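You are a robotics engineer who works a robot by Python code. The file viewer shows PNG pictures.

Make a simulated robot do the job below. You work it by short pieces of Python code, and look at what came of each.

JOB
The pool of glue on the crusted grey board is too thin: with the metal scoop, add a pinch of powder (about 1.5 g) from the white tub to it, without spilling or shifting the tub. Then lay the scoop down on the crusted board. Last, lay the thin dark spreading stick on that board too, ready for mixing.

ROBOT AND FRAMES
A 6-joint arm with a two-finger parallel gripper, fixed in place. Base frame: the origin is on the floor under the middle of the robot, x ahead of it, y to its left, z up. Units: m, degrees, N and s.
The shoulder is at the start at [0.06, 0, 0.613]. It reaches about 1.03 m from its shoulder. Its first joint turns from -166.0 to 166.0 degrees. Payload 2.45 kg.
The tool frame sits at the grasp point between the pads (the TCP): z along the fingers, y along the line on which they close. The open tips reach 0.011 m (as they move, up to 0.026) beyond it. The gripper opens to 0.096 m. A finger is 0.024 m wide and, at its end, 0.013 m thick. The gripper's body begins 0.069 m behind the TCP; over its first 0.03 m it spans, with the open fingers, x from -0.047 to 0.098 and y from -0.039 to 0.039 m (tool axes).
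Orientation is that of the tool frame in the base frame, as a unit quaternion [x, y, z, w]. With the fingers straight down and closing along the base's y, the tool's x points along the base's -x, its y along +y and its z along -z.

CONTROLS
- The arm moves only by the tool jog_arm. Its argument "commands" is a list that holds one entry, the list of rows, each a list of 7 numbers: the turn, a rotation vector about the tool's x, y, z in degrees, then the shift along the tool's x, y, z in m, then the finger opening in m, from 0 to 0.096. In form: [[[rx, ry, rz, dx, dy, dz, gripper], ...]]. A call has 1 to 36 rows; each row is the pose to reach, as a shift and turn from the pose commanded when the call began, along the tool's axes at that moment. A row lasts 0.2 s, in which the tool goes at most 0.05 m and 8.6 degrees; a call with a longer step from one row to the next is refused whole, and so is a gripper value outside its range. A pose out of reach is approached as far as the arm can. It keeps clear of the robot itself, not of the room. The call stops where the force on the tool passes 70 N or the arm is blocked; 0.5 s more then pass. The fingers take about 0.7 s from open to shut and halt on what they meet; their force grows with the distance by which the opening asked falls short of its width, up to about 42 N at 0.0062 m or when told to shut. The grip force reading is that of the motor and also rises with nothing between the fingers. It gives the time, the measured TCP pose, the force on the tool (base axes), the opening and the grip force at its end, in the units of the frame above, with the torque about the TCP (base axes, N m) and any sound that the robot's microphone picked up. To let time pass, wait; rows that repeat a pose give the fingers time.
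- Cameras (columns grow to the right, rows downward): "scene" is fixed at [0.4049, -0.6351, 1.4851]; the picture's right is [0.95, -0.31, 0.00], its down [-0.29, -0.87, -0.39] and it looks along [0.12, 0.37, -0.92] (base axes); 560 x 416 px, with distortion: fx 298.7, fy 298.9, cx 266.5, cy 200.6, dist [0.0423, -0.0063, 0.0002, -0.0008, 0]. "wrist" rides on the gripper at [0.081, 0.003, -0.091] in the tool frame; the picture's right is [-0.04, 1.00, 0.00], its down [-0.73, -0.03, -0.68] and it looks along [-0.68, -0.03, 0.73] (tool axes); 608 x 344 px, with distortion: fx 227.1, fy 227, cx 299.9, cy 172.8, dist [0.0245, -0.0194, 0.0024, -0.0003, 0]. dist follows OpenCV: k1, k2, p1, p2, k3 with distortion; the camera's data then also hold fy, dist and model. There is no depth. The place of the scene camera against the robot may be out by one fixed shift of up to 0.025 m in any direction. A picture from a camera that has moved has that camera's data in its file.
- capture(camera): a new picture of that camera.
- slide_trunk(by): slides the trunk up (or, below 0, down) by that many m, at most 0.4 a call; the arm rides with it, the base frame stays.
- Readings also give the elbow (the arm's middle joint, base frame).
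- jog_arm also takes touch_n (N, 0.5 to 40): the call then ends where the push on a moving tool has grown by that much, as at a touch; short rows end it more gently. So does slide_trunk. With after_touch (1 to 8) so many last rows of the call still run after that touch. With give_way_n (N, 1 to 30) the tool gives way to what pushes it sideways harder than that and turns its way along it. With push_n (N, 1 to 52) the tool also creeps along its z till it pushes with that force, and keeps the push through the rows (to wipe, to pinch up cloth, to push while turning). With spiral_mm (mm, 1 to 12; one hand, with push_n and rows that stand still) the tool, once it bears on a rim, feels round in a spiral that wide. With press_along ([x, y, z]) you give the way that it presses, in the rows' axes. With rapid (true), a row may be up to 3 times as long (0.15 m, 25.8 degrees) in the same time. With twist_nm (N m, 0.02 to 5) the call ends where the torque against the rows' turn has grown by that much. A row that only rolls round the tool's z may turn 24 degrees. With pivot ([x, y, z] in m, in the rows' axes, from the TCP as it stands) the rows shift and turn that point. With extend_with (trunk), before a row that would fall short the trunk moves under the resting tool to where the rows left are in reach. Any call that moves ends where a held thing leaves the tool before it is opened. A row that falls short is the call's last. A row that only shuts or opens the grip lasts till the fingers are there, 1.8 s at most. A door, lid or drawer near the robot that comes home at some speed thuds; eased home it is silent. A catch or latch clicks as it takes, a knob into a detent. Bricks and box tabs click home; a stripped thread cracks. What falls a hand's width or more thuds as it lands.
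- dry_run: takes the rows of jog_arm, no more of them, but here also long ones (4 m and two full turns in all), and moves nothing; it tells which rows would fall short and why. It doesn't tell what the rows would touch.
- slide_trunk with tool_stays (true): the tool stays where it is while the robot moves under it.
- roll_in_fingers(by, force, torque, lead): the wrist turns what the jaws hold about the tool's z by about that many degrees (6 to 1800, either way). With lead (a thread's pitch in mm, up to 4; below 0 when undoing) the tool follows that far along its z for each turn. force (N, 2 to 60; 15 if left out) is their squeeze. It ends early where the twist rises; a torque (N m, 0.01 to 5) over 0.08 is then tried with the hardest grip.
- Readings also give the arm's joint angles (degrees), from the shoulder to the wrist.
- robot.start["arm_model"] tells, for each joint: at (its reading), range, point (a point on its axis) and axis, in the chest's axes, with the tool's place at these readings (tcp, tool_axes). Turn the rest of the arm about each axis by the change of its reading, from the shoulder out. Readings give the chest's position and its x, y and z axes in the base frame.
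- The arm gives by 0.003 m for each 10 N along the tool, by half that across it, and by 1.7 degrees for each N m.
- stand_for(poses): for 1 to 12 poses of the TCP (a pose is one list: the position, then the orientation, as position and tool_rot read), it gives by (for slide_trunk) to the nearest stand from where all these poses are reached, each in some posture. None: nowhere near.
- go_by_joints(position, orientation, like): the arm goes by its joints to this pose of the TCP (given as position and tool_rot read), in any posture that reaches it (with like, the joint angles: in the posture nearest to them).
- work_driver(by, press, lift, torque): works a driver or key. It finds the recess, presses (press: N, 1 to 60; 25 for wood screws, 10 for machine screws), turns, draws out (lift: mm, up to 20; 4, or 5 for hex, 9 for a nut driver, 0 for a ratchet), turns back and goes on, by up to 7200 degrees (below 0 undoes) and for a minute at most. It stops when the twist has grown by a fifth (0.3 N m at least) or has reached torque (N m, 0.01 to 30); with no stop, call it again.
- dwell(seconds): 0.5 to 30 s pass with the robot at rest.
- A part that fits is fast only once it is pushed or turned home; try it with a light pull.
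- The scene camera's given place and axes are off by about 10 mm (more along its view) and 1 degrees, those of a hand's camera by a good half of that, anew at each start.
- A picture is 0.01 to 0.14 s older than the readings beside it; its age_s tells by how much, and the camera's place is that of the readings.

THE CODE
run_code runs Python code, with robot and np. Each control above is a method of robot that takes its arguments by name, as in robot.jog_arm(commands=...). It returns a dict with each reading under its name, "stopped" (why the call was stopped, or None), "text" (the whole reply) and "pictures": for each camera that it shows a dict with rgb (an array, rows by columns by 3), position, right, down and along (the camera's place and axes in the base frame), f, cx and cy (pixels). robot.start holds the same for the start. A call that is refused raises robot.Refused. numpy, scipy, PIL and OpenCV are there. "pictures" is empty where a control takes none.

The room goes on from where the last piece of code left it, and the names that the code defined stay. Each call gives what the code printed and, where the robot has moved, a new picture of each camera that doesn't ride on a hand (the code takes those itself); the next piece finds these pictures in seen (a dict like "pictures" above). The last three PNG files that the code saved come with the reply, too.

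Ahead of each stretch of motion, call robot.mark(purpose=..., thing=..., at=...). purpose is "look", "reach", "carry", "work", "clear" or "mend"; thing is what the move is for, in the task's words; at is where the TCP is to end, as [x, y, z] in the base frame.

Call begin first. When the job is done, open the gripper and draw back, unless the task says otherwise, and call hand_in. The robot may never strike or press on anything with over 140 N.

Request:
begin()

```text
The code runs in /workdir/runs/start0.
time_s: 0.0
position: [0.1557, -0.3328, 1.0013]
tool_rot: [0.0, 1.0, 0.0, 0.0]
force: [0.2, 1.1, -0.1]
moment: [-0.01, 0.0, -0.01]
width: 0.0962
gripper_force: 0.0
joint angles: [74.0, -3.9, 0.0, 70.1, 0.0, 113.8, -74.1]
elbow: [0.0631, -0.0124, 1.029]
trunk travel left (down, up): [-0.148, 0.002]
chest position: [-0.0006, -0.0003, 0.6119]
chest axes: [[1.0, 0.0002, 0.0], [-0.0002, 1.0, 0.0], [0.0, 0.0, 1.0]]
at 0 s; pictures: scene
```

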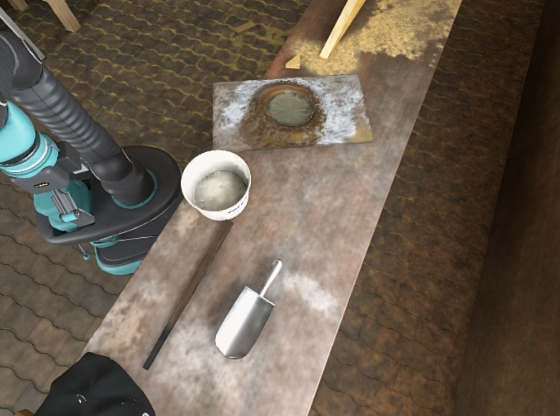

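```python
import numpy as np, cv2
from PIL import Image
print({k:v for k,v in robot.start.items() if k not in('pictures',)})
s=robot.capture(camera='scene'); w=robot.capture(camera='wrist')
S0=s['pictures']['scene']; W0=w['pictures']['wrist']
for p in (S0,W0): print({k:v for k,v in p.items() if k!='rgb'})
Image.fromarray(S0['rgb']).resize((1680,1248),Image.LANCZOS).save('s.png')
Image.fromarray(W0['rgb']).resize((1216,688),Image.LANCZOS).save('w.png')
```

```text
{'stopped': None, 'text': 'time_s: 0.0\nposition: [0.1557, -0.3328, 1.0013]\ntool_rot: [0.0, 1.0, 0.0, 0.0]\nforce: [0.2, 1.1, -0.1]\nmoment: [-0.01, 0.0, -0.01]\nwidth: 0.0962\ngripper_force: 0.0\njoint angles: [74.0, -3.9, 0.0, 70.1, 0.0, 113.8, -74.1]\nelbow: [0.0631, -0.0124, 1.029]\ntrunk travel left (down, up): [-0.148, 0.002]\nchest position: [-0.0006, -0.0003, 0.6119]\nchest axes: [[1.0, 0.0002, 0.0], [-0.0002, 1.0, 0.0], [0.0, 0.0, 1.0]]', 'time_s': 0.0, 'position': [0.1557, -0.3328, 1.0013], 'tool_rot': [0.0, 1.0, 0.0, 0.0], 'force': [0.2, 1.1, -0.1], 'moment': [-0.01, 0.0, -0.01], 'width': 0.0962, 'gripper_force': 0.0, 'joint angles': [74.0, -3.9, 0.0, 70.1, 0.0, 113.8, -74.1], 'elbow': [0.0631, -0.0124, 1.029], 'trunk travel left (down, up)': [-0.148, 0.002], 'chest position': [-0.0006, -0.0003, 0.6119], 'chest axes': [[1.0, 0.0002, 0.0], [-0.0002, 1.0, 0.0], [0.0, 0.0, 1.0]], 'arm_model': {'at': [74.03, -3.88, 0.0, 70.09, -0.02, 113.8, -74.09], 'range': [[-164.0, 164.0], [-84.0, 118.0], [0.0, 0.0], [2.0, 147.0], [-164.0, 164.0], [-115.0, 115.0], [-172.0, 172.0]], 'point': [[0.06, 0.0, -0.1749], [0.06, 0.0, 0.0001], [0.0577, 0.0081, 0.1246], [0.0633, -0.0114, 0.4178], [0.0898, -0.1039, 0.504], [0.1555, -0.3336, 0.6093], [0.1555, -0.3336, 0.5393]], 'axis': [[0.0, 0.0, -1.0], [0.9614, 0.2752, 0.0], [0.0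, 0.0, 0.0], [0.9614, 0.2752, 0.0], [0.2518, -0.8798, 0.4033], [0.9614, 0.2751, -0.0003], [-0.0003, 0.0003, -1.0]], 'slides': [False, False, False, False, False, False, False], 'tcp': [0.1554, -0.3336, 0.3877], 'tool_axes': [[-1.0, -0.0009, 0.0003], [-0.0009, 1.0, 0.0003], [-0.0003, 0.0003, -1.0]]}}
{'position': array([ 0.4049, -0.6351,  1.4851]), 'right': array([ 0.9505, -0.3109,  0.    ]), 'down': array([-0.286 , -0.8743, -0.3922]), 'along': array([ 0.1219,  0.3727, -0.9199]), 'f': 298.7, 'cx': 266.5, 'cy': 200.6, 'fy': 298.9, 'dist': array([ 0.0423, -0.0063,  0.0002, -0.0008,  0.    ]), 'model': 'radial', 'age_s': 0.03}
{'position': array([ 0.0747, -0.3308,  1.0917]), 'right': array([3.770e-02, 9.992e-01, 3.000e-04]), 'down': array([ 0.7337, -0.0279,  0.6789]), 'along': array([ 0.6784, -0.0253, -0.7342]), 'f': 227.1, 'cx': 299.9, 'cy': 172.8, 'fy': 227.0, 'dist': array([ 0.0245, -0.0194,  0.0024, -0.0003,  0.    ]), 'model': 'radial', 'age_s': 0.024}
at 0 s; pictures: s.png, w.png
```

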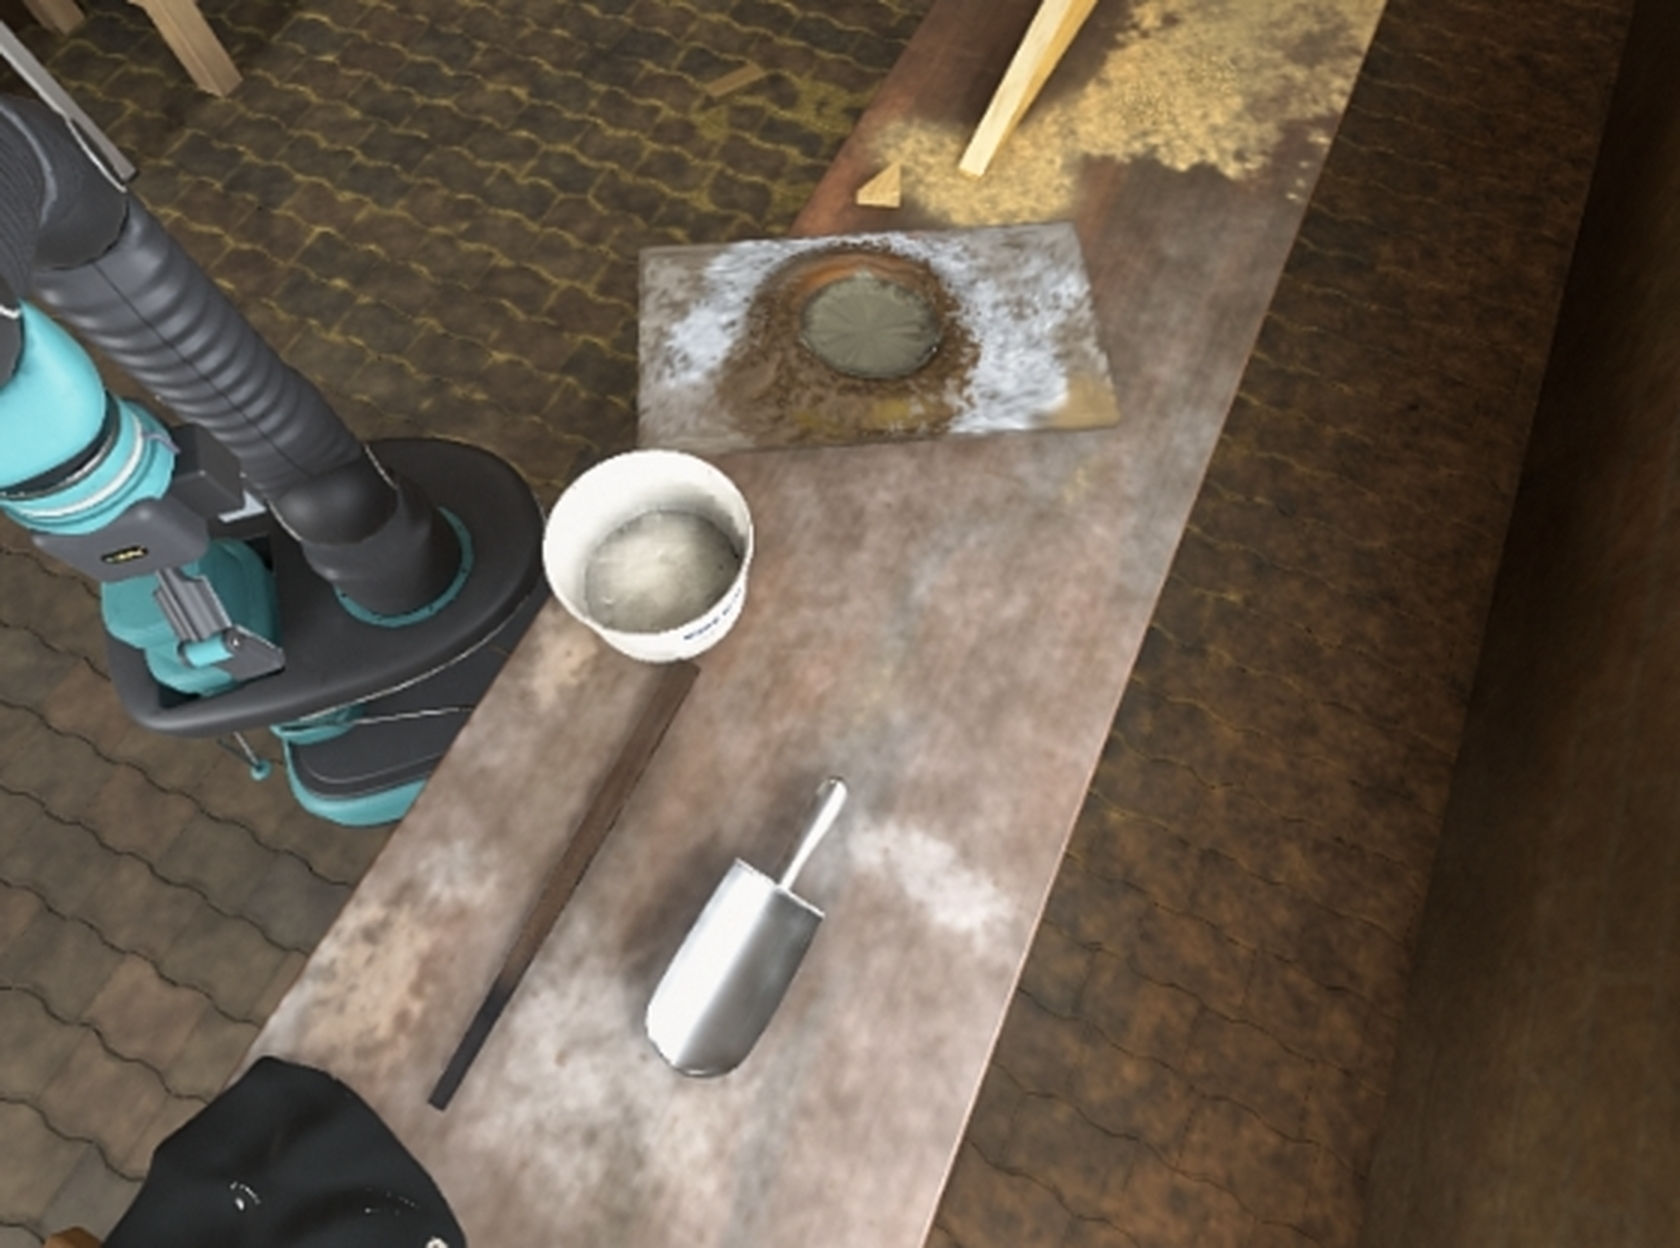

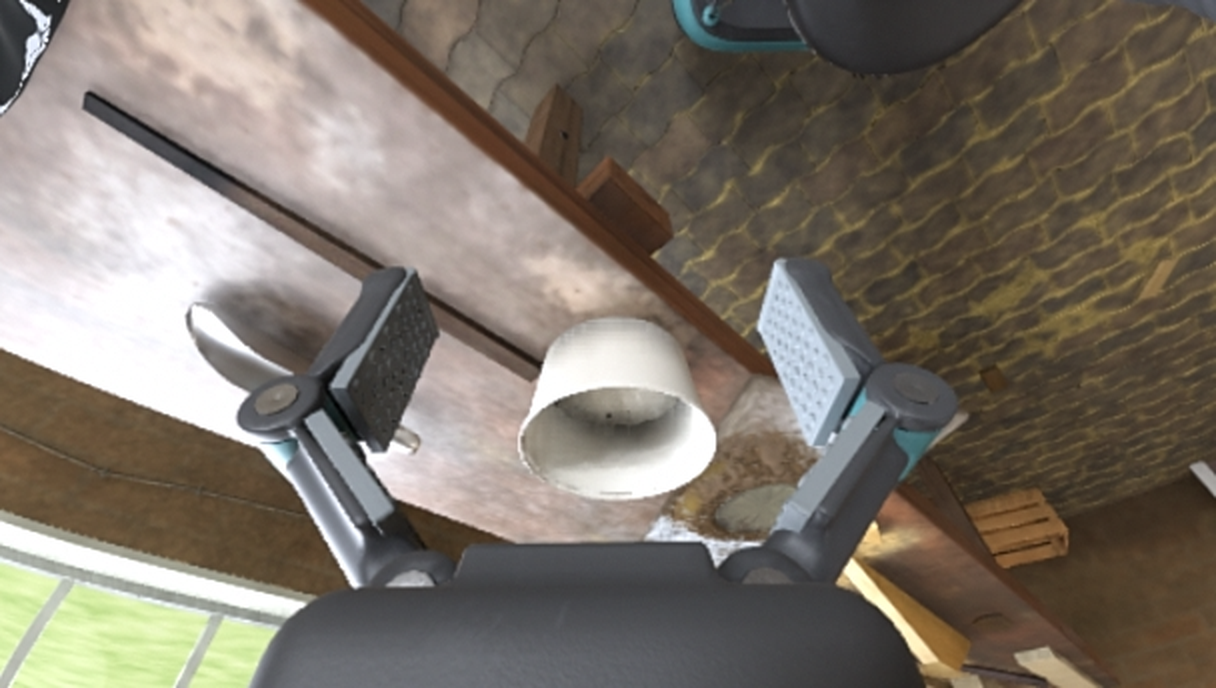

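```python
from scipy.spatial.transform import Rotation as Rot
def Kd(p): return np.array([[p['f'],0,p['cx']],[0,p['fy'],p['cy']],[0,0,1.]]),np.array(p['dist'],float)
def Rc(p): return np.array([p['right'],p['down'],p['along']]).T
def ray(p,uv):
    K,d=Kd(p); x=cv2.undistortPoints(np.array([[uv]],float),K,d)[0,0]
    v=Rc(p)@np.array([x[0],x[1],1]); return np.array(p['position']),v/np.linalg.norm(v)
def onz(p,uv,z):
    o,v=ray(p,uv); return o+v*(z-o[2])/v[2]
def proj(p,X):
    X=np.atleast_2d(X); K,d=Kd(p); Xc=(X-p['position'])@Rc(p)
    return cv2.projectPoints(Xc,np.zeros(3),np.zeros(3),K,d)[0][:,0]
def tri(*obs):
    A=np.zeros((3,3));b=np.zeros(3);rs=[]
    for p,uv in obs:
        o,v=ray(p,uv);M=np.eye(3)-np.outer(v,v);A+=M;b+=M@o;rs.append((o,M))
    X=np.linalg.solve(A,b); return X,[round(float(np.linalg.norm(M@(X-o))),4) for o,M in rs]
def crop(p,x0,y0,x1,y1,k,name,marks=None,grid=10,gain=None):
    im=Image.fromarray(p['rgb'][y0:y1,x0:x1]).resize(((x1-x0)*k,(y1-y0)*k),Image.BICUBIC)
    a=np.array(im).copy()
    if gain: a=(255*(a/255.)**gain).astype(np.uint8)
    for x in range(-(-x0//grid)*grid,x1,grid):
        X=int((x-x0+.5)*k); cv2.line(a,(X,0),(X,8),(255,255,0),1); cv2.putText(a,str(x),(X-12,20),0,.4,(255,255,0),1)
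        for y in range(-(-y0//grid)*grid,y1,grid):
            cv2.circle(a,(X,int((y-y0+.5)*k)),1,(0,255,255),-1)
    for y in range(-(-y0//grid)*grid,y1,grid):
        Y=int((y-y0+.5)*k); cv2.line(a,(0,Y),(8,Y),(255,255,0),1); cv2.putText(a,str(y),(10,Y+4),0,.4,(255,255,0),1)
    if marks is not None:
        for u,v in marks:
            if abs(u)<5000 and abs(v)<5000: cv2.circle(a,(int((u-x0+.5)*k),int((v-y0+.5)*k)),2,(255,0,0),-1)
    Image.fromarray(a).save(name)
crop(S0,130,210,310,380,7,'a.png')
crop(S0,170,60,390,230,6,'b.png')
crop(W0,20,20,420,280,4,'c.png',grid=20)
```

```text
at 0 s; pictures: a.png, b.png, c.png
```

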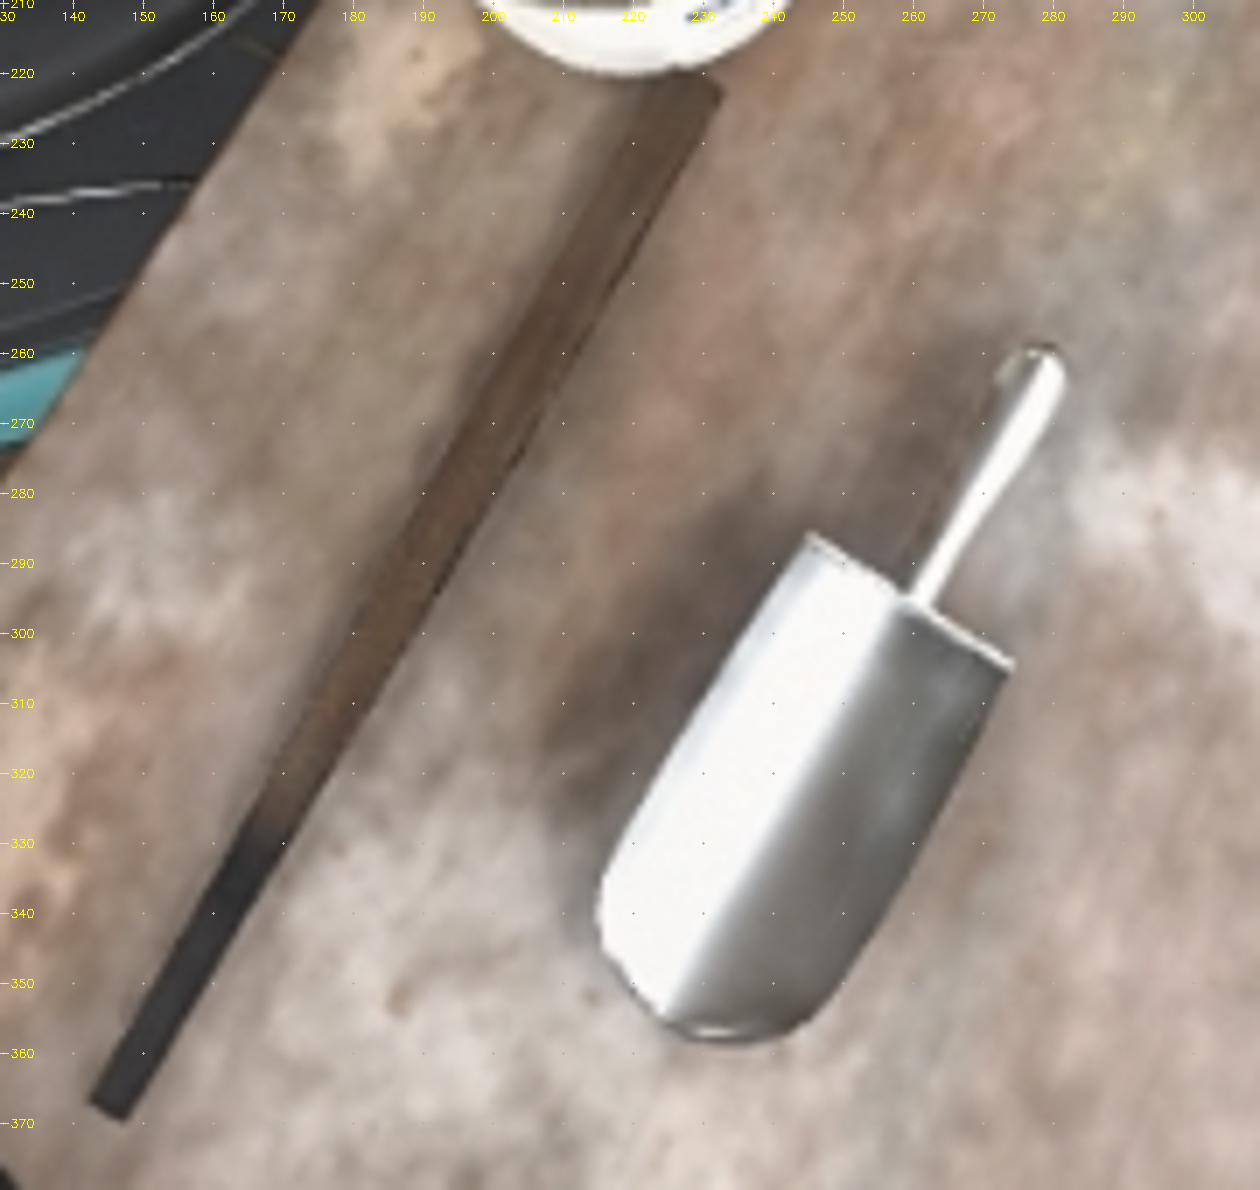

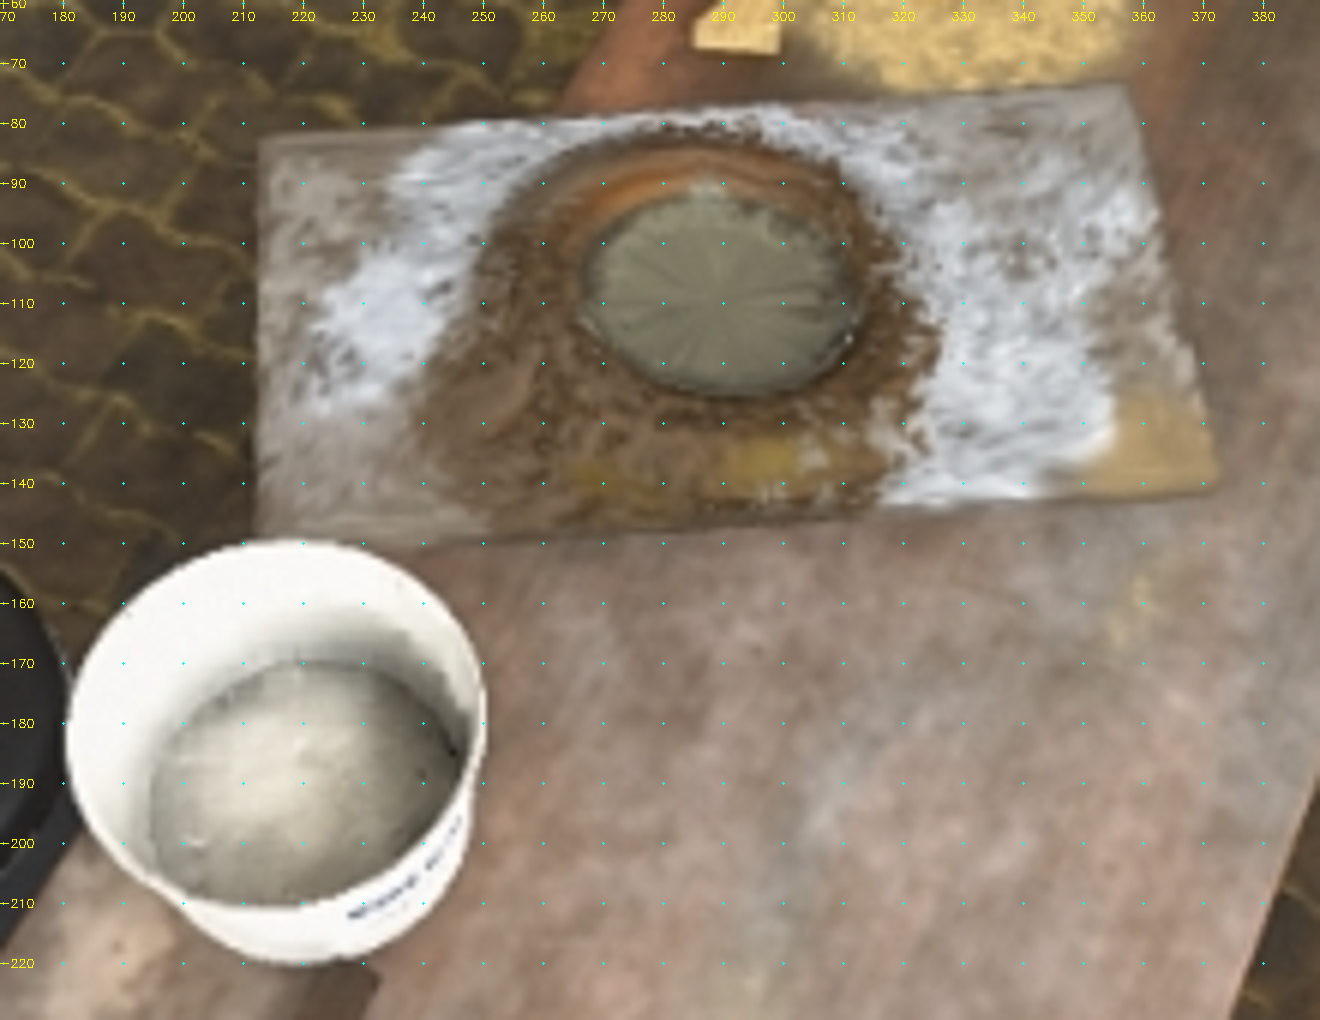

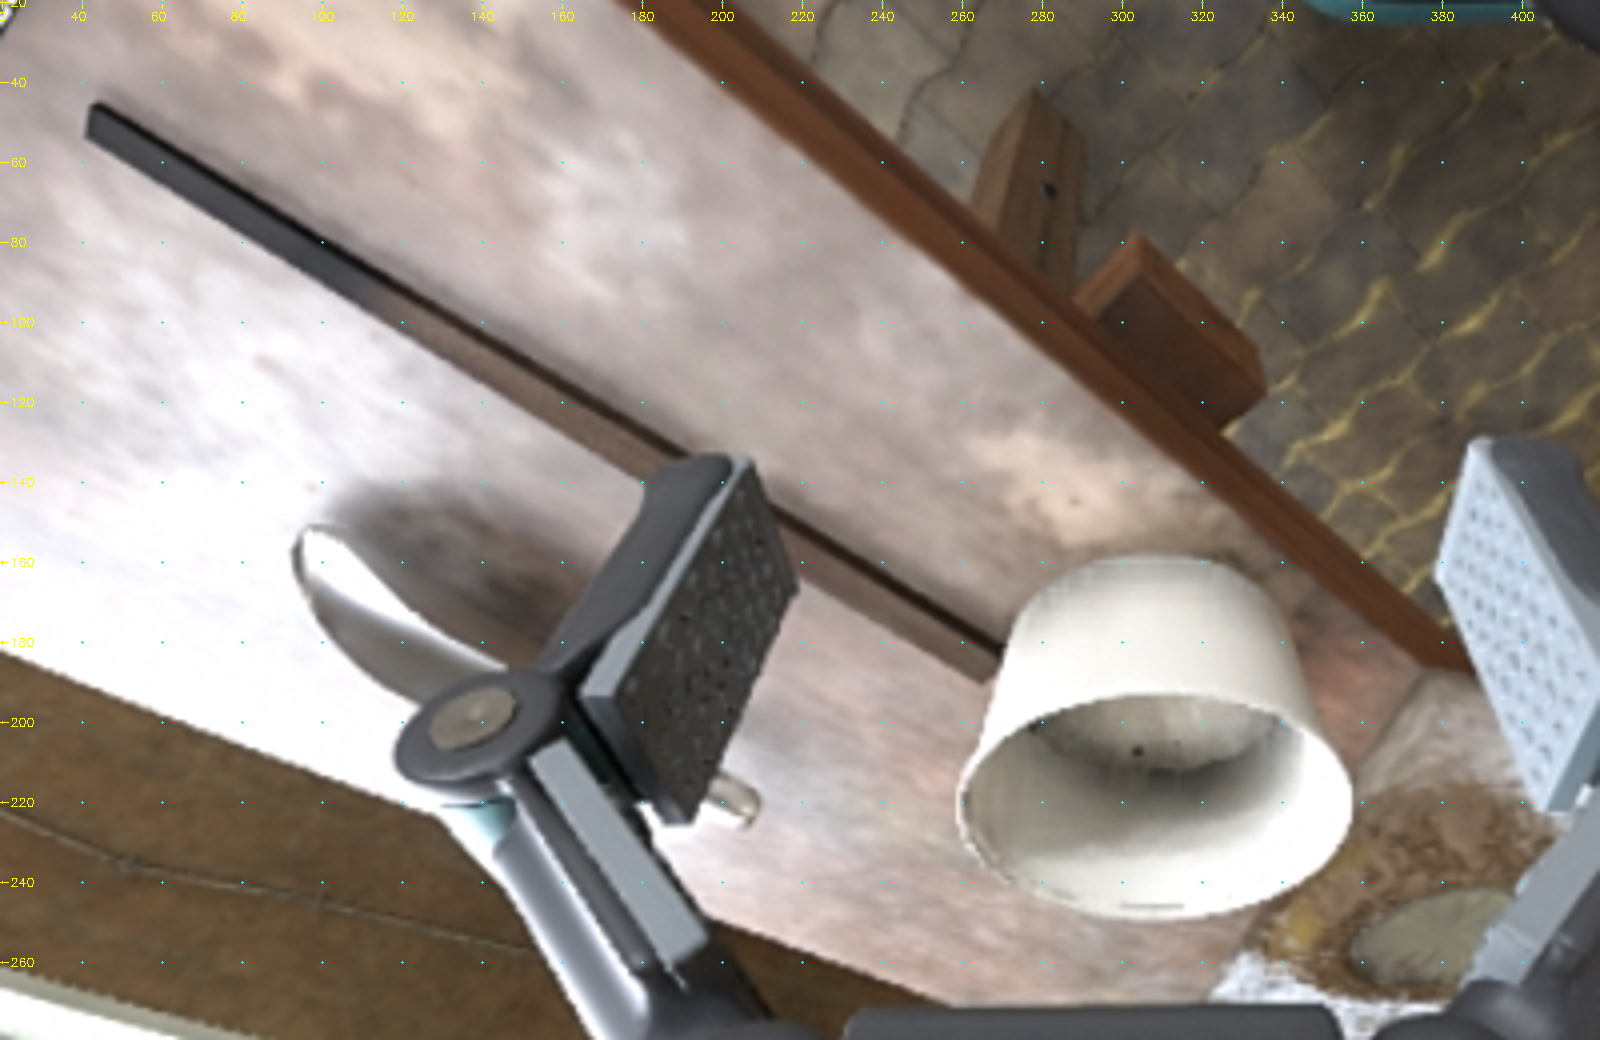

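```python
prs={'stickdark':((144.7,368.3),(42,49.7)),'stickcorner':((232.5,222.5),(265.5,190)),'handle':((279,259),(209,222)),'stain':((189,217.5),(288,145)),'spot':((186.5,352.5),(85.5,109.5)),'tubspot':((239.5,188),(303.7,207.3)),'tip':((227,357),(94,155)),'yellow':((297,136.5),(345.5,251))}
for k,(a,b) in prs.items(): print(k,tri((S0,a),(W0,b)))
from scipy.optimize import least_squares
rimS=[(180.5,182),(184,169),(192,159.5),(205,151.5),(220,149.3),(235,153),(246,163),(250.3,177),(247.5,191),(238,203),(226,209.5),(214,211.5),(200,209.5),(190,202),(183,193)]
rimW=[(258.7,221),(263,208),(275,200),(290,194),(307,192),(325,194),(342,200),(353,210),(357.5,220),(353,233),(340,242),(325,247),(308,249),(290,246.5),(275,241),(263,232)]
def f(x,sets):
    r=[]
    for p,pts in sets:
        for uv in pts:
            P=onz(p,uv,x[2]); r.append(np.hypot(*(P[:2]-x[:2]))-x[3])
    return r
r=least_squares(f,[.35,-.33,.87,.07],args=([(S0,rimS),(W0,rimW)],));print(r.x,np.abs(r.fun).max())
for z in (.76,.78,.80):
  print(z,[onz(S0,uv,z).round(3) for uv in [(213,82),(357,73.5),(373,140),(212,151),(289,108)]])
```

```text
stickdark (array([ 0.14341762, -0.63025183,  0.7973219 ]), [0.0104, 0.0104])
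stickcorner (array([ 0.39412828, -0.39798776,  0.80094666]), [0.0118, 0.0118])
handle (array([ 0.46731791, -0.52047859,  0.81915427]), [0.0141, 0.0141])
stain (array([ 0.29696335, -0.34895914,  0.79284618]), [0.0113, 0.0113])
spot (array([ 0.22537318, -0.63159664,  0.79199503]), [0.0122, 0.0122])
tubspot (array([ 0.43531061, -0.32468163,  0.81373806]), [0.0142, 0.0142])
tip (array([ 0.30279425, -0.66658849,  0.79643135]), [0.0126, 0.0126])
yellow (array([ 0.62763808, -0.2222933 ,  0.80508761]), [0.0144, 0.0144])
[ 0.38786739 -0.31640056  0.87986149  0.07831761] 0.014384726100823489
0.76 [array([0.467, 0.096, 0.76 ]), array([ 0.912, -0.013,  0.76 ]), array([ 0.85 , -0.257,  0.76 ]), array([ 0.402, -0.148,  0.76 ]), array([ 0.66 , -0.073,  0.76 ])]
0.78 [array([0.465, 0.076, 0.78 ]), array([ 0.898, -0.03 ,  0.78 ]), array([ 0.838, -0.267,  0.78 ]), array([ 0.402, -0.162,  0.78 ]), array([ 0.653, -0.089,  0.78 ])]
0.8 [array([0.464, 0.056, 0.8  ]), array([ 0.884, -0.047,  0.8  ]), array([ 0.826, -0.278,  0.8  ]), array([ 0.402, -0.175,  0.8  ]), array([ 0.646, -0.104,  0.8  ])]
at 0 s; pictures: none, as the robot has not moved
```

```python
AM=robot.start['arm_model']
at=np.array(AM['at']);pts_=np.array(AM['point']);axs=np.array(AM['axis']);rng=np.array(AM['range'])
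chest=np.array(robot.start['chest position'])
JI=[0,1,3,4,5,6]
def fk(q,all=False):
    R=np.eye(3);t=np.zeros(3);P=[]
    for i in JI:
        a=axs[i]/np.linalg.norm(axs[i]);Ri=Rot.from_rotvec(a*np.radians(q[i]-at[i])).as_matrix()
        P.append(R@pts_[i]+t+chest)
        t=R@(pts_[i]-Ri@pts_[i])+t;R=R@Ri
    p=R@np.array(AM['tcp'])+t+chest+np.array([.0009,.0011,.0017]);Rt=R@np.array(AM['tool_axes']).T
    return (p,Rt,P) if all else (p,Rt)
def ik(p,R,q0):
    q0=np.array(q0,float)
    def f(x):
        q=np.zeros(7);q[JI]=x;pp,RR=fk(q)
        return np.r_[pp-p,0.3*Rot.from_matrix(RR@R.T).as_rotvec()]
    r=least_squares(f,q0[JI],x_scale=50);q=np.zeros(7);q[JI]=r.x
    return q,np.linalg.norm(r.fun),min(np.minimum(q-rng[:,0],rng[:,1]-q)[JI])
def Rz(a):return Rot.from_euler('z',a,degrees=True).as_matrix()
def Ry(a):return Rot.from_euler('y',a,degrees=True).as_matrix()
def Rx(a):return Rot.from_euler('x',a,degrees=True).as_matrix()
RD=np.diag([-1.,1,-1])
def Rtool(head,pitch=0,roll=0,tilt=0):
    # frame with x forward(head), pitched down by pitch, rolled; tool's fingers lean forward by tilt
    return Rz(head)@Ry(pitch)@Rx(roll)@Ry(-tilt)@RD
np.set_printoptions(precision=4,suppress=True,linewidth=160)
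q0=np.array(robot.start['joint angles'])
qg=np.array([55,50,0,20,0,110,83.])
for z in (.80,.82,.86,.9):
  for tilt in (0,12,25):
    print(z,tilt,ik(np.array([.44,-.545,z]),Rtool(-138,tilt=tilt),qg))
print('dip')
for head in (-100,-120,-138,-160,-180):
  for pitch,tipz,tf in ((55,.81,0),(30,.82,.04),(0,.91,.04)):
    Rs=Rz(head)@Ry(pitch); tip=np.array([.385,-.32,tipz])+Rz(head)[:,0]*tf; p=tip-Rs@np.array([.17,0,-.02])
    print(head,pitch,p,ik(p,Rtool(head,pitch,tilt=12),[30,30,0,40,0,100,-head-30]))
print('pour')
for head in (-45,-70,-90,-105,-120,-138):
  for pitch,tipz in ((0,.86),(45,.83)):
    Rs=Rz(head)@Ry(pitch); tip=np.array([.645,-.105,tipz]); p=tip-Rs@np.array([.18,0,-.02])
    print(head,pitch,p,ik(p,Rtool(head,pitch,tilt=12),[0,40,0,30,0,100,-head]))
crop(S0,0,120,130,260,8,'a.png',gain=.7)
```

```text
0.8 0 (array([ 55.1843,  39.5425,   0.    ,  39.4384,  -0.0072, 101.0078,  82.8136]), np.float64(1.0460642489335529e-07), np.float64(13.992194531879008))
0.8 12 (array([ 51.2174,  38.0618,   0.    ,  42.8312, -12.1147,  98.228 ,  84.9497]), np.float64(5.609911251037281e-10), np.float64(16.77204342289663))
0.8 25 (array([ 47.0887,  36.9171,   0.    ,  47.2733, -25.1341,  95.6385,  88.3636]), np.float64(3.49550116454966e-07), np.float64(19.361521361669972))
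0.82 0 (array([ 55.1843,  41.7567,   0.    ,  32.2404,  -0.0071, 105.9917,  82.8132]), np.float64(9.677986366069385e-08), np.float64(9.008316906139996))
0.82 12 (array([ 51.2174,  39.7836,   0.    ,  36.6321, -12.2887, 102.6043,  83.9879]), np.float64(4.976345343380085e-07), np.float64(12.39571541314416))
0.82 25 (array([ 47.0887,  38.1059,   0.    ,  42.1237, -25.3544,  99.2216,  86.6605]), np.float64(1.1443517662004223e-06), np.float64(15.778447541197536))
0.86 0 (array([ 55.1844,  49.234 ,   0.    ,  11.4676,  -0.007 , 118.5072,  82.8122]), np.float64(0.007853434069400143), np.float64(-3.5072386018909043))
0.86 12 (array([ 51.2056,  49.4407,   0.    ,  11.4421, -13.5823, 117.4963,  80.3034]), np.float64(0.002545871565855764), np.float64(-2.496305389533603))
0.86 25 (array([ 47.0885,  43.1877,   0.    ,  26.4154, -26.5169, 108.7842,  81.8764]), np.float64(1.72533757936924e-08), np.float64(6.215843550569701))
0.9 0 (array([ 55.1846,  46.6794,   0.    ,  11.4611,  -0.0066, 119.0594,  82.8126]), np.float64(0.0282143754074036), np.float64(-4.059395462177633))
0.9 12 (array([ 51.1056,  46.874 ,   0.    ,  11.4594, -13.9927, 117.9776,  79.673 ]), np.float64(0.022733551122932495), np.float64(-2.9776002068590373))
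0.9 25 (array([ 46.9609,  47.8754,   0.    ,  11.4645, -28.6769, 116.5424,  76.78  ]), np.float64(0.013817648647580316), np.float64(-1.542419789843109))
dip
-100 55 [ 0.3991 -0.2401  0.9607] (array([ 51.2803,  12.6536,   0.    ,  66.4281,  38.992 , 125.4627,  64.9582]), np.float64(3.0531243924045843e-10), np.float64(-10.462692753718471))
-100 30 [ 0.4019 -0.2243  0.9223] (array([ 41.5875,   4.1406,   0.    ,  75.6565,  16.171 , 109.122 ,  62.5427]), np.float64(7.124424314664388e-08), np.float64(5.877968629249551))
-100 0 [ 0.4076 -0.192   0.93  ] (array([ 22.5467,  -3.262 ,   0.    ,  81.8025, -11.8525,  98.62  ,  75.3789]), np.float64(1.2330818179392656e-06), np.float64(16.380011035595217))
-120 55 [ 0.4256 -0.2497  0.9607] (array([ 52.7924,   9.4222,   0.    ,  70.6981,  42.9523, 112.6812,  79.8723]), np.float64(9.172563917024764e-09), np.float64(2.3188369099278106))
-120 30 [ 0.4336 -0.2358  0.9223] (array([ 41.1227,   5.5077,   0.    ,  74.0131,  18.1534, 103.3796,  82.6603]), np.float64(6.00190592798914e-08), np.float64(11.620367177365338))
-120 0 [ 0.45   -0.2074  0.93  ] (array([ 22.2001,   5.5089,   0.    ,  71.8795, -12.2609, 103.9409,  94.9734]), np.float64(4.971312767657982e-08), np.float64(11.059120883715195))
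-138 55 [ 0.4453 -0.2657  0.9607] (array([ 53.4475,   6.2177,   0.    ,  74.7325,  43.6268, 100.2997,  92.2478]), np.float64(6.552774086077084e-07), np.float64(14.700332772983359))
-138 30 [ 0.4573 -0.2549  0.9223] (array([41.0829,  6.8463,  0.    , 72.3686, 18.0444, 98.118 , 99.9042]), np.float64(5.4949352288117156e-08), np.float64(16.88203431238469))
-138 0 [ 0.4816 -0.233   0.93  ] (array([ 24.0309,  13.859 ,   0.    ,  61.0132, -11.6469, 109.6715, 110.4721]), np.float64(9.410935573291888e-11), np.float64(5.328463616595087))
-160 55 [ 0.4612 -0.2923  0.9607] (array([ 53.1051,   2.3414,   0.    ,  79.3468,  40.9302,  84.8032, 108.0642]), np.float64(1.1426170003479971e-10), np.float64(30.196806956236003))
-160 30 [ 0.4764 -0.2867  0.9223] (array([ 41.496 ,   8.4267,   0.    ,  70.3822,  15.7619,  92.2764, 120.3687]), np.float64(5.43729972871896e-08), np.float64(22.723580546787332))
-160 0 [ 0.5072 -0.2755  0.93  ] (array([ 28.0095,  24.5374,   0.    ,  45.0628, -10.097 , 118.1092, 127.8239]), np.float64(1.4394039465043478e-06), np.float64(-3.109218106735682))
-180 55 [ 0.4661 -0.32    0.9607] (array([ 51.567 ,  -0.7173,   0.    ,  82.7823,  34.3009,  71.3922, 125.0541]), np.float64(8.864713803320675e-07), np.float64(43.60778665401233))
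-180 30 [ 0.4822 -0.32    0.9223] (array([ 42.2423,   9.6331,   0.    ,  68.8329,  11.9888,  88.041 , 138.7685]), np.float64(5.838287602355789e-08), np.float64(26.958985069606285))
-180 0 [ 0.515 -0.32   0.93 ] (array([ 32.6562,  36.3333,   0.    ,  24.5549,  -8.3015, 128.9519, 142.6746]), np.float64(1.0715412988540317e-06), np.float64(-13.951857357825304))
pour
-45 0 [0.5177 0.0223 0.88  ] (array([-7.2427,  1.1384,  0.    , 84.669 , -9.4839, 86.8101, 52.1588]), np.float64(9.050181760185424e-11), np.float64(28.18988976420424))
-45 45 [ 0.565  -0.025   0.9714] (array([ 10.7527,  42.2835,   0.    ,  11.4508,  36.8691, 148.8618,  62.5091]), np.float64(0.005777816676825358), np.float64(-33.86176637467139))
-70 0 [0.5834 0.0641 0.88  ] (array([-11.8581,  14.5435,   0.    ,  67.8474, -11.9457,  95.7476,  80.4632]), np.float64(8.016892168512729e-11), np.float64(19.252414428571527))
-70 45 [0.6063 0.0013 0.9714] (array([ 10.9571,  42.1859,   0.    ,  11.4505,  42.5645, 135.9645,  87.9946]), np.float64(0.003901167238974259), np.float64(-20.9644579049924))
-90 0 [0.645 0.075 0.88 ] (array([-11.6119,  29.0055,   0.    ,  45.8826, -12.3147, 107.1713,  98.1751]), np.float64(4.038445851634574e-08), np.float64(7.828716122699149))
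-90 45 [0.645  0.0081 0.9714] (array([ 11.016 ,  42.0827,   0.    ,  11.4624,  41.1164, 125.3803, 103.8578]), np.float64(0.002166937851961599), np.float64(-10.380310039450706))
-105 0 [0.6916 0.0689 0.88  ] (array([ -9.9531,  47.8904,   0.    ,  11.443 , -13.3451, 124.3565, 107.6842]), np.float64(0.007312034189641028), np.float64(-9.356542936031417))
-105 45 [0.6743 0.0043 0.9714] (array([ 11.0058,  42.0103,   0.    ,  11.4487,  37.958 , 117.8624, 114.8463]), np.float64(0.000872317704461647), np.float64(-2.8623990267579558))
-120 0 [0.735  0.0509 0.88  ] (array([ -7.5218,  49.3442,   0.    ,  11.4636, -11.9018, 121.8326, 121.0837]), np.float64(0.04301533057738888), np.float64(-6.832555314913222))
-120 45 [ 0.7016 -0.007   0.9714] (array([ 10.9569,  40.1657,   0.    ,  15.1165,  33.0634, 109.3544, 124.5482]), np.float64(5.5956462785160774e-08), np.float64(5.645557864919354))
-138 0 [0.7788 0.0154 0.88  ] (array([ -3.7002,  50.647 ,   0.    ,  11.4621,  -9.4925, 119.1462, 136.5855]), np.float64(0.07932906992115703), np.float64(-4.146229211410031))
-138 45 [ 0.7291 -0.0293  0.9714] (array([ 10.8491,  37.9739,   0.    ,  19.4705,  26.1478, 100.0136, 136.9768]), np.float64(1.679093762784654e-06), np.float64(14.986384765003208))
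at 0 s; pictures: a.png
```

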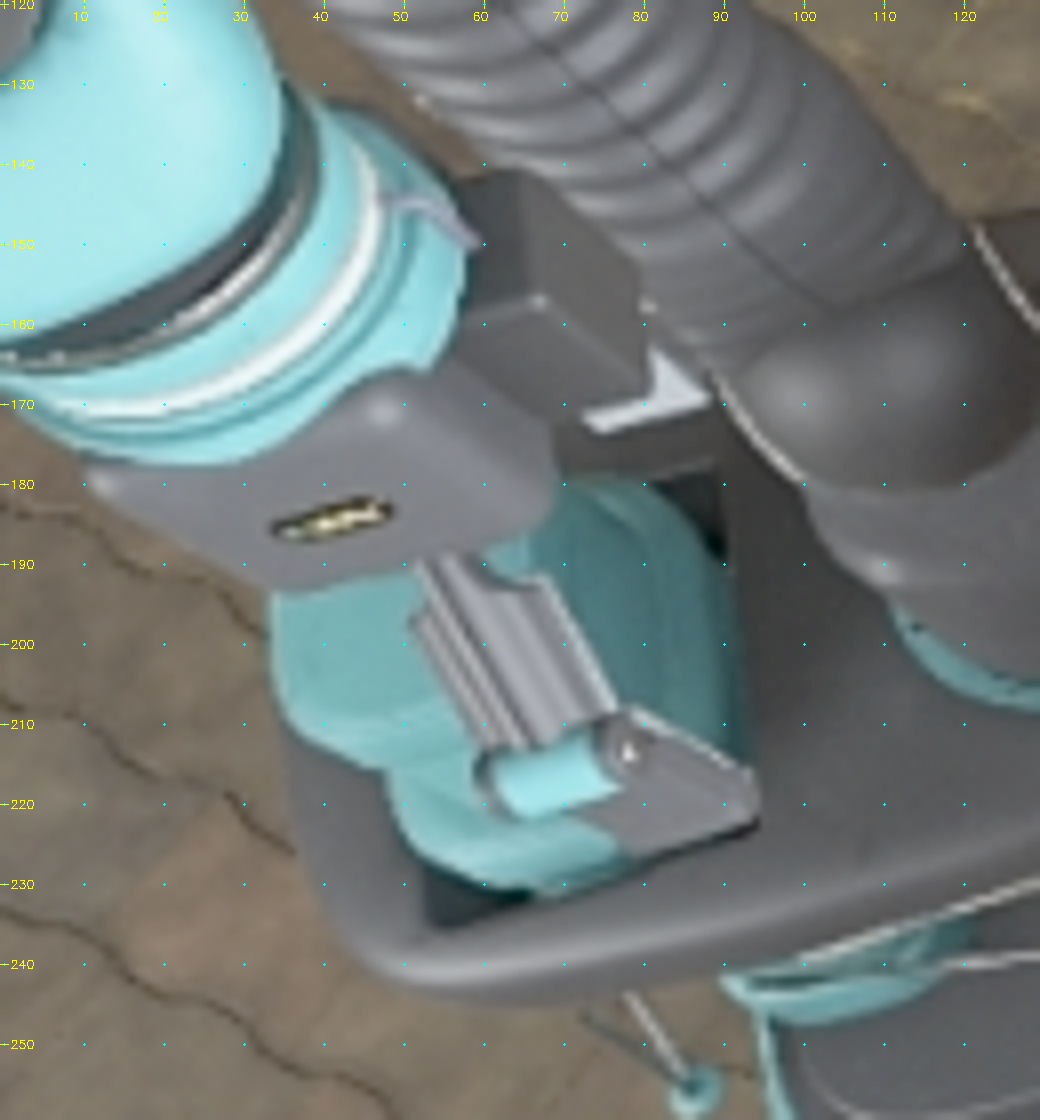

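```python
p0=np.array(robot.start['position'])
tips=np.array([[sx*.012,sy*.048,-.011] for sy in(1,-1) for sx in (1,-1)])+p0
print(proj(S0,tips));print(proj(W0,tips))
crop(W0,140,120,460,240,5,'a.png',marks=proj(W0,tips),grid=10)
# top view of both
def topview(p,z,x0,x1,y0,y1,res=.001):
    xs=np.arange(x0,x1,res);ys=np.arange(y1,y0,-res);X,Y=np.meshgrid(xs,ys)
    P=np.c_[X.ravel(),Y.ravel(),np.full(X.size,z)];Xc=(P-p['position'])@Rc(p)
    x=Xc[:,0]/Xc[:,2];y=Xc[:,1]/Xc[:,2];r2=x*x+y*y;k1,k2,p1,p2,_=p['dist'];g=1+k1*r2+k2*r2*r2
    u=(x*g+2*p1*x*y+p2*(r2+2*x*x))*p['f']+p['cx'];v=(y*g+p1*(r2+2*y*y)+2*p2*x*y)*p['fy']+p['cy']
    bad=(Xc[:,2]<.01)|(r2>3);u[bad]=-9
    return cv2.remap(p['rgb'],u.reshape(X.shape).astype('f4'),v.reshape(X.shape).astype('f4'),cv2.INTER_CUBIC)
Image.fromarray(np.hstack([topview(S0,.795,0.05,.95,-.8,.15),topview(W0,.795,0.05,.95,-.8,.15)])).save('b.png')
```

```text
[[ 84.2425 176.4334]
 [ 70.3742 180.0288]
 [ 89.238  223.6564]
 [ 74.4364 227.8713]]
[[382.4339 169.718 ]
 [391.9349 135.9394]
 [223.6307 174.1544]
 [211.7744 141.6306]]
at 0 s; pictures: a.png, b.png
```

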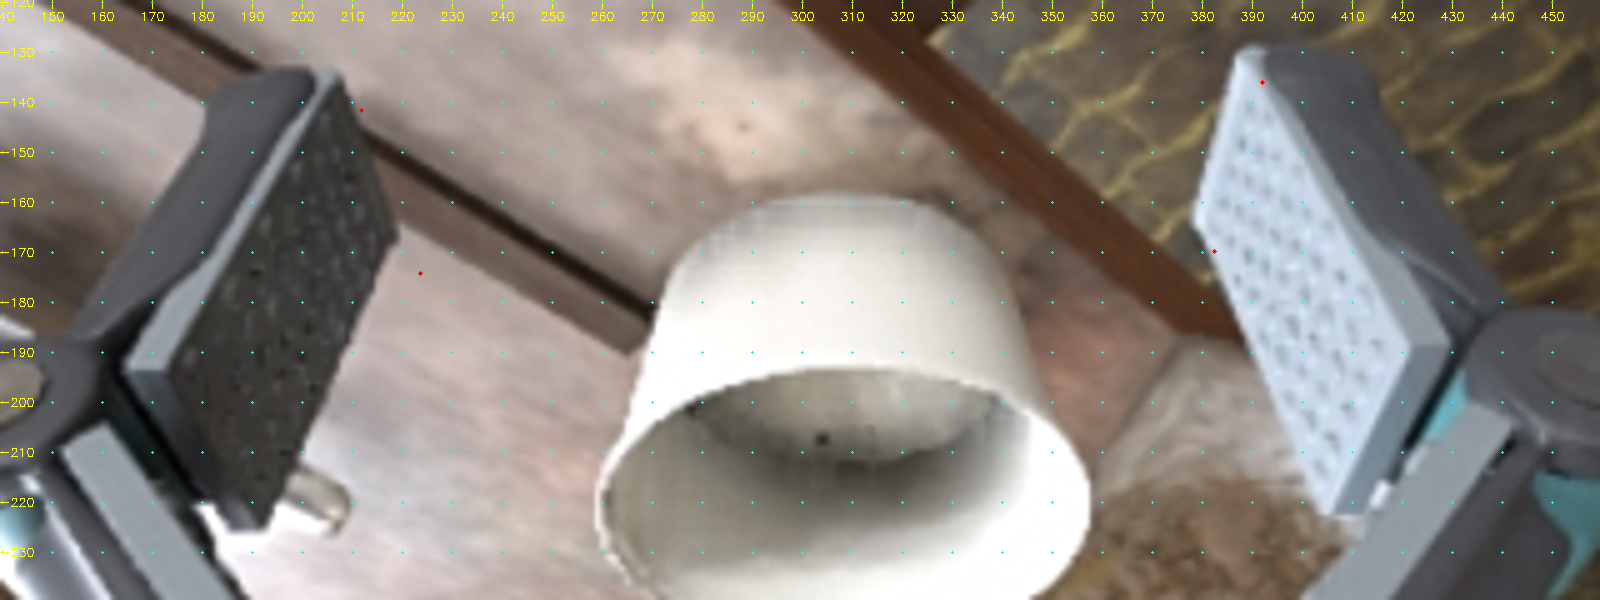

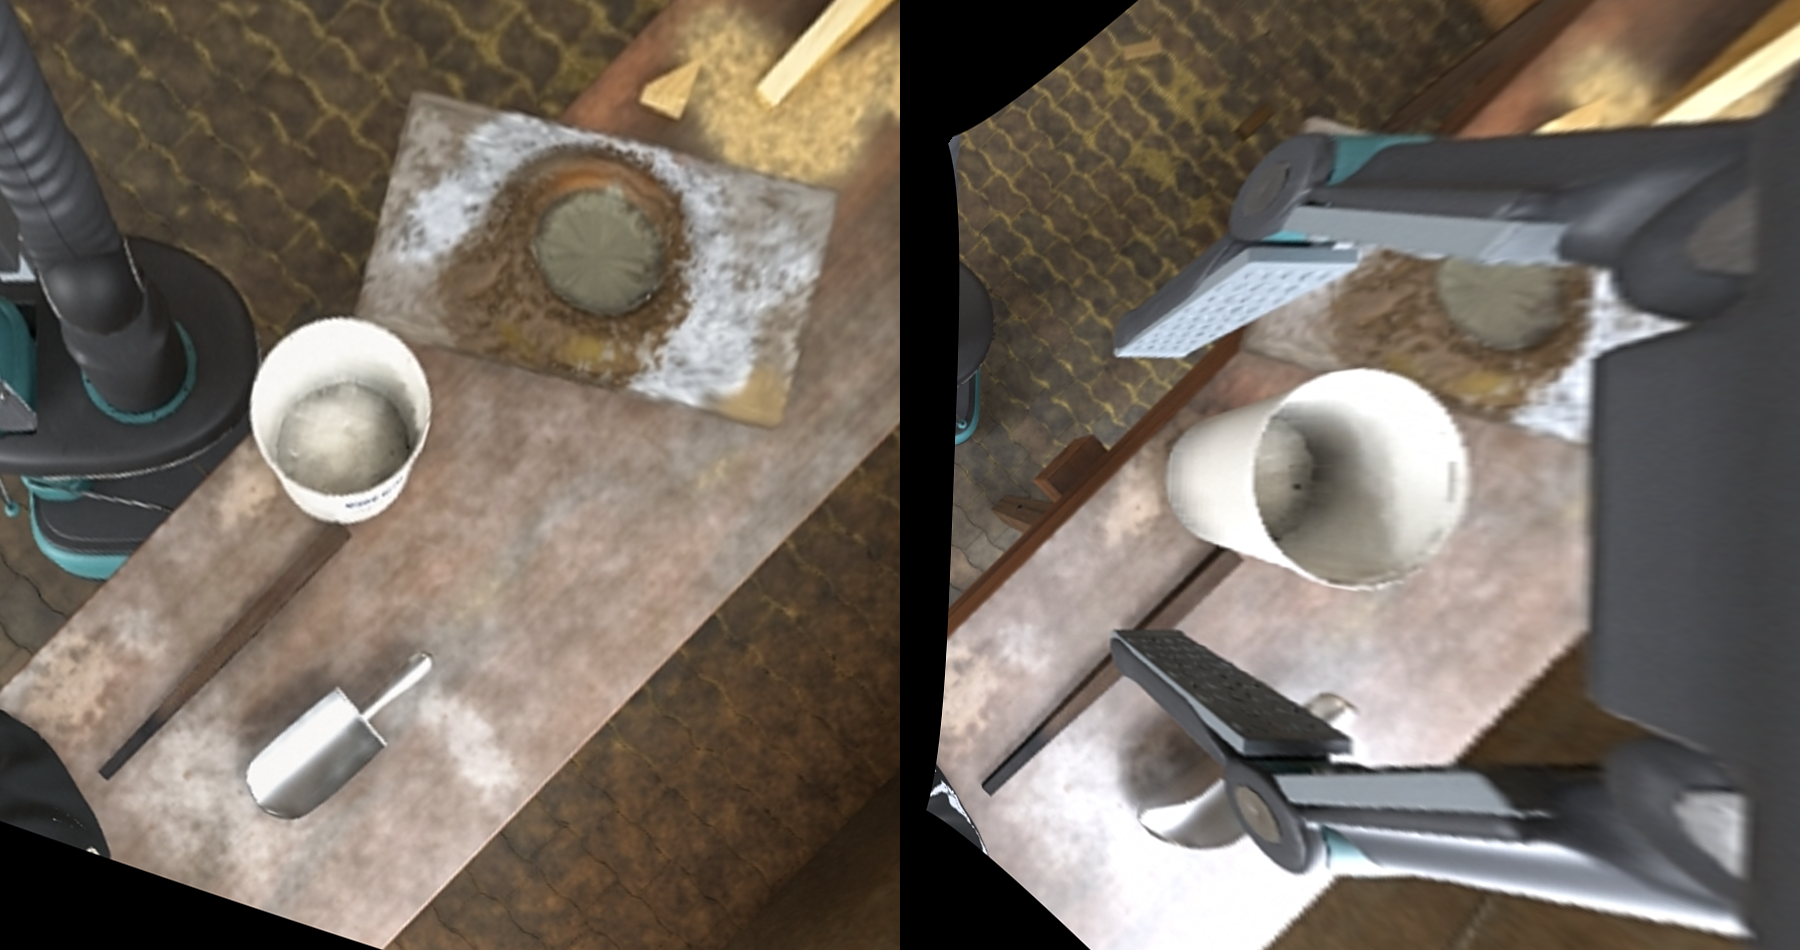

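```python
def corr(p,d):
    # d: shift (camera axes), rotation vector (camera axes)
    q=dict(p);R=Rc(p);q['position']=np.array(p['position'])+R@d[:3];R2=R@Rot.from_rotvec(d[3:6]).as_matrix()
    q['right'],q['down'],q['along']=R2.T;return q
tipW=[(378.5,163.5),(387.5,129.5),(219.3,167),(207,134)]
tipS={0:(88,169.5),2:(93.5,216.5)}
feat=[('stickdark',.005),('stickcorner',.005),('handle',None),('stain',0),('spot',0),('tubspot',None),('yellow',None),('chip','floor')]
prs['chip']=((245,26.2),(578.3,139))
def res(x):
    S=corr(S0,x[:6]);W=corr(W0,x[6:12]);zb=x[12];r=[]
    r+=list(x[:3]/.016)+list(x[3:6]/.012)+list(x[6:9]/.004)+list(x[9:12]/.007)
    r+=list(((proj(W,tips)-tipW)/1.5).ravel())
    for i,uv in tipS.items(): r+=list((proj(S,tips[i])[0]-uv)/1.5)
    for i,(k,h) in enumerate(feat):
        X=x[17+3*i:20+3*i];r+=list((proj(S,X)[0]-prs[k][0])/.8)+list((proj(W,X)[0]-prs[k][1])/.8)
        if h=='floor': r.append(X[2]/.005)
        elif h is not None: r.append((X[2]-zb-h)/.001)
    r+=list(np.array(f(x[13:17],[(S,rimS),(W,rimW)]))/.003)
    return np.array(r)
x0=np.r_[np.zeros(12),.79,.385,-.32,.89,.075,np.concatenate([tri((S0,prs[k][0]),(W0,prs[k][1]))[0] for k,_ in feat])]
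r=least_squares(res,x0,x_scale=.01);x=r.x;sd=np.sqrt(np.diag(np.linalg.inv(r.jac.T@r.jac)))
print(x[:6],x[6:12],x[12:17],sd[12:17],2*r.cost);print(x[17:].reshape(-1,3))
dS,dW=x[:6].copy(),x[6:12].copy()
Sc=corr(S0,dS)
print([onz(Sc,uv,x[12]+.008).round(3) for uv in [(213,82),(357,73.5),(373,140),(212,151),(289,108)]])
print([onz(Sc,uv,x[12]+h).round(3) for uv,h in [((278.5,259),.025),((259.5,295),.03),((245,286),.035),((274.3,304.6),.035),((226,356),.005)]])
```

```text
[-0.0056  0.0174  0.0051 -0.004  -0.0064  0.0189] [ 0.0026  0.0032  0.0001 -0.0054  0.0001 -0.0086] [ 0.8012  0.3798 -0.326   0.8886  0.0759] [0.004  0.0036 0.0017 0.0027 0.0011] 15.04117776984687
[[ 0.1405 -0.6329  0.8059]
 [ 0.3859 -0.4038  0.8065]
 [ 0.4568 -0.5246  0.8268]
 [ 0.2899 -0.3556  0.8011]
 [ 0.2207 -0.6343  0.8011]
 [ 0.4249 -0.3324  0.8198]
 [ 0.6136 -0.2322  0.8094]
 [ 0.8665  1.2489 -0.    ]]
[array([0.453, 0.022, 0.809]), array([ 0.854, -0.089,  0.809]), array([ 0.796, -0.309,  0.809]), array([ 0.39 , -0.2  ,  0.809]), array([ 0.627, -0.137,  0.809])]
[array([ 0.456, -0.524,  0.826]), array([ 0.393, -0.582,  0.831]), array([ 0.371, -0.556,  0.836]), array([ 0.416, -0.609,  0.836]), array([ 0.295, -0.666,  0.806])]
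at 0 s; pictures: none, as the robot has not moved
```

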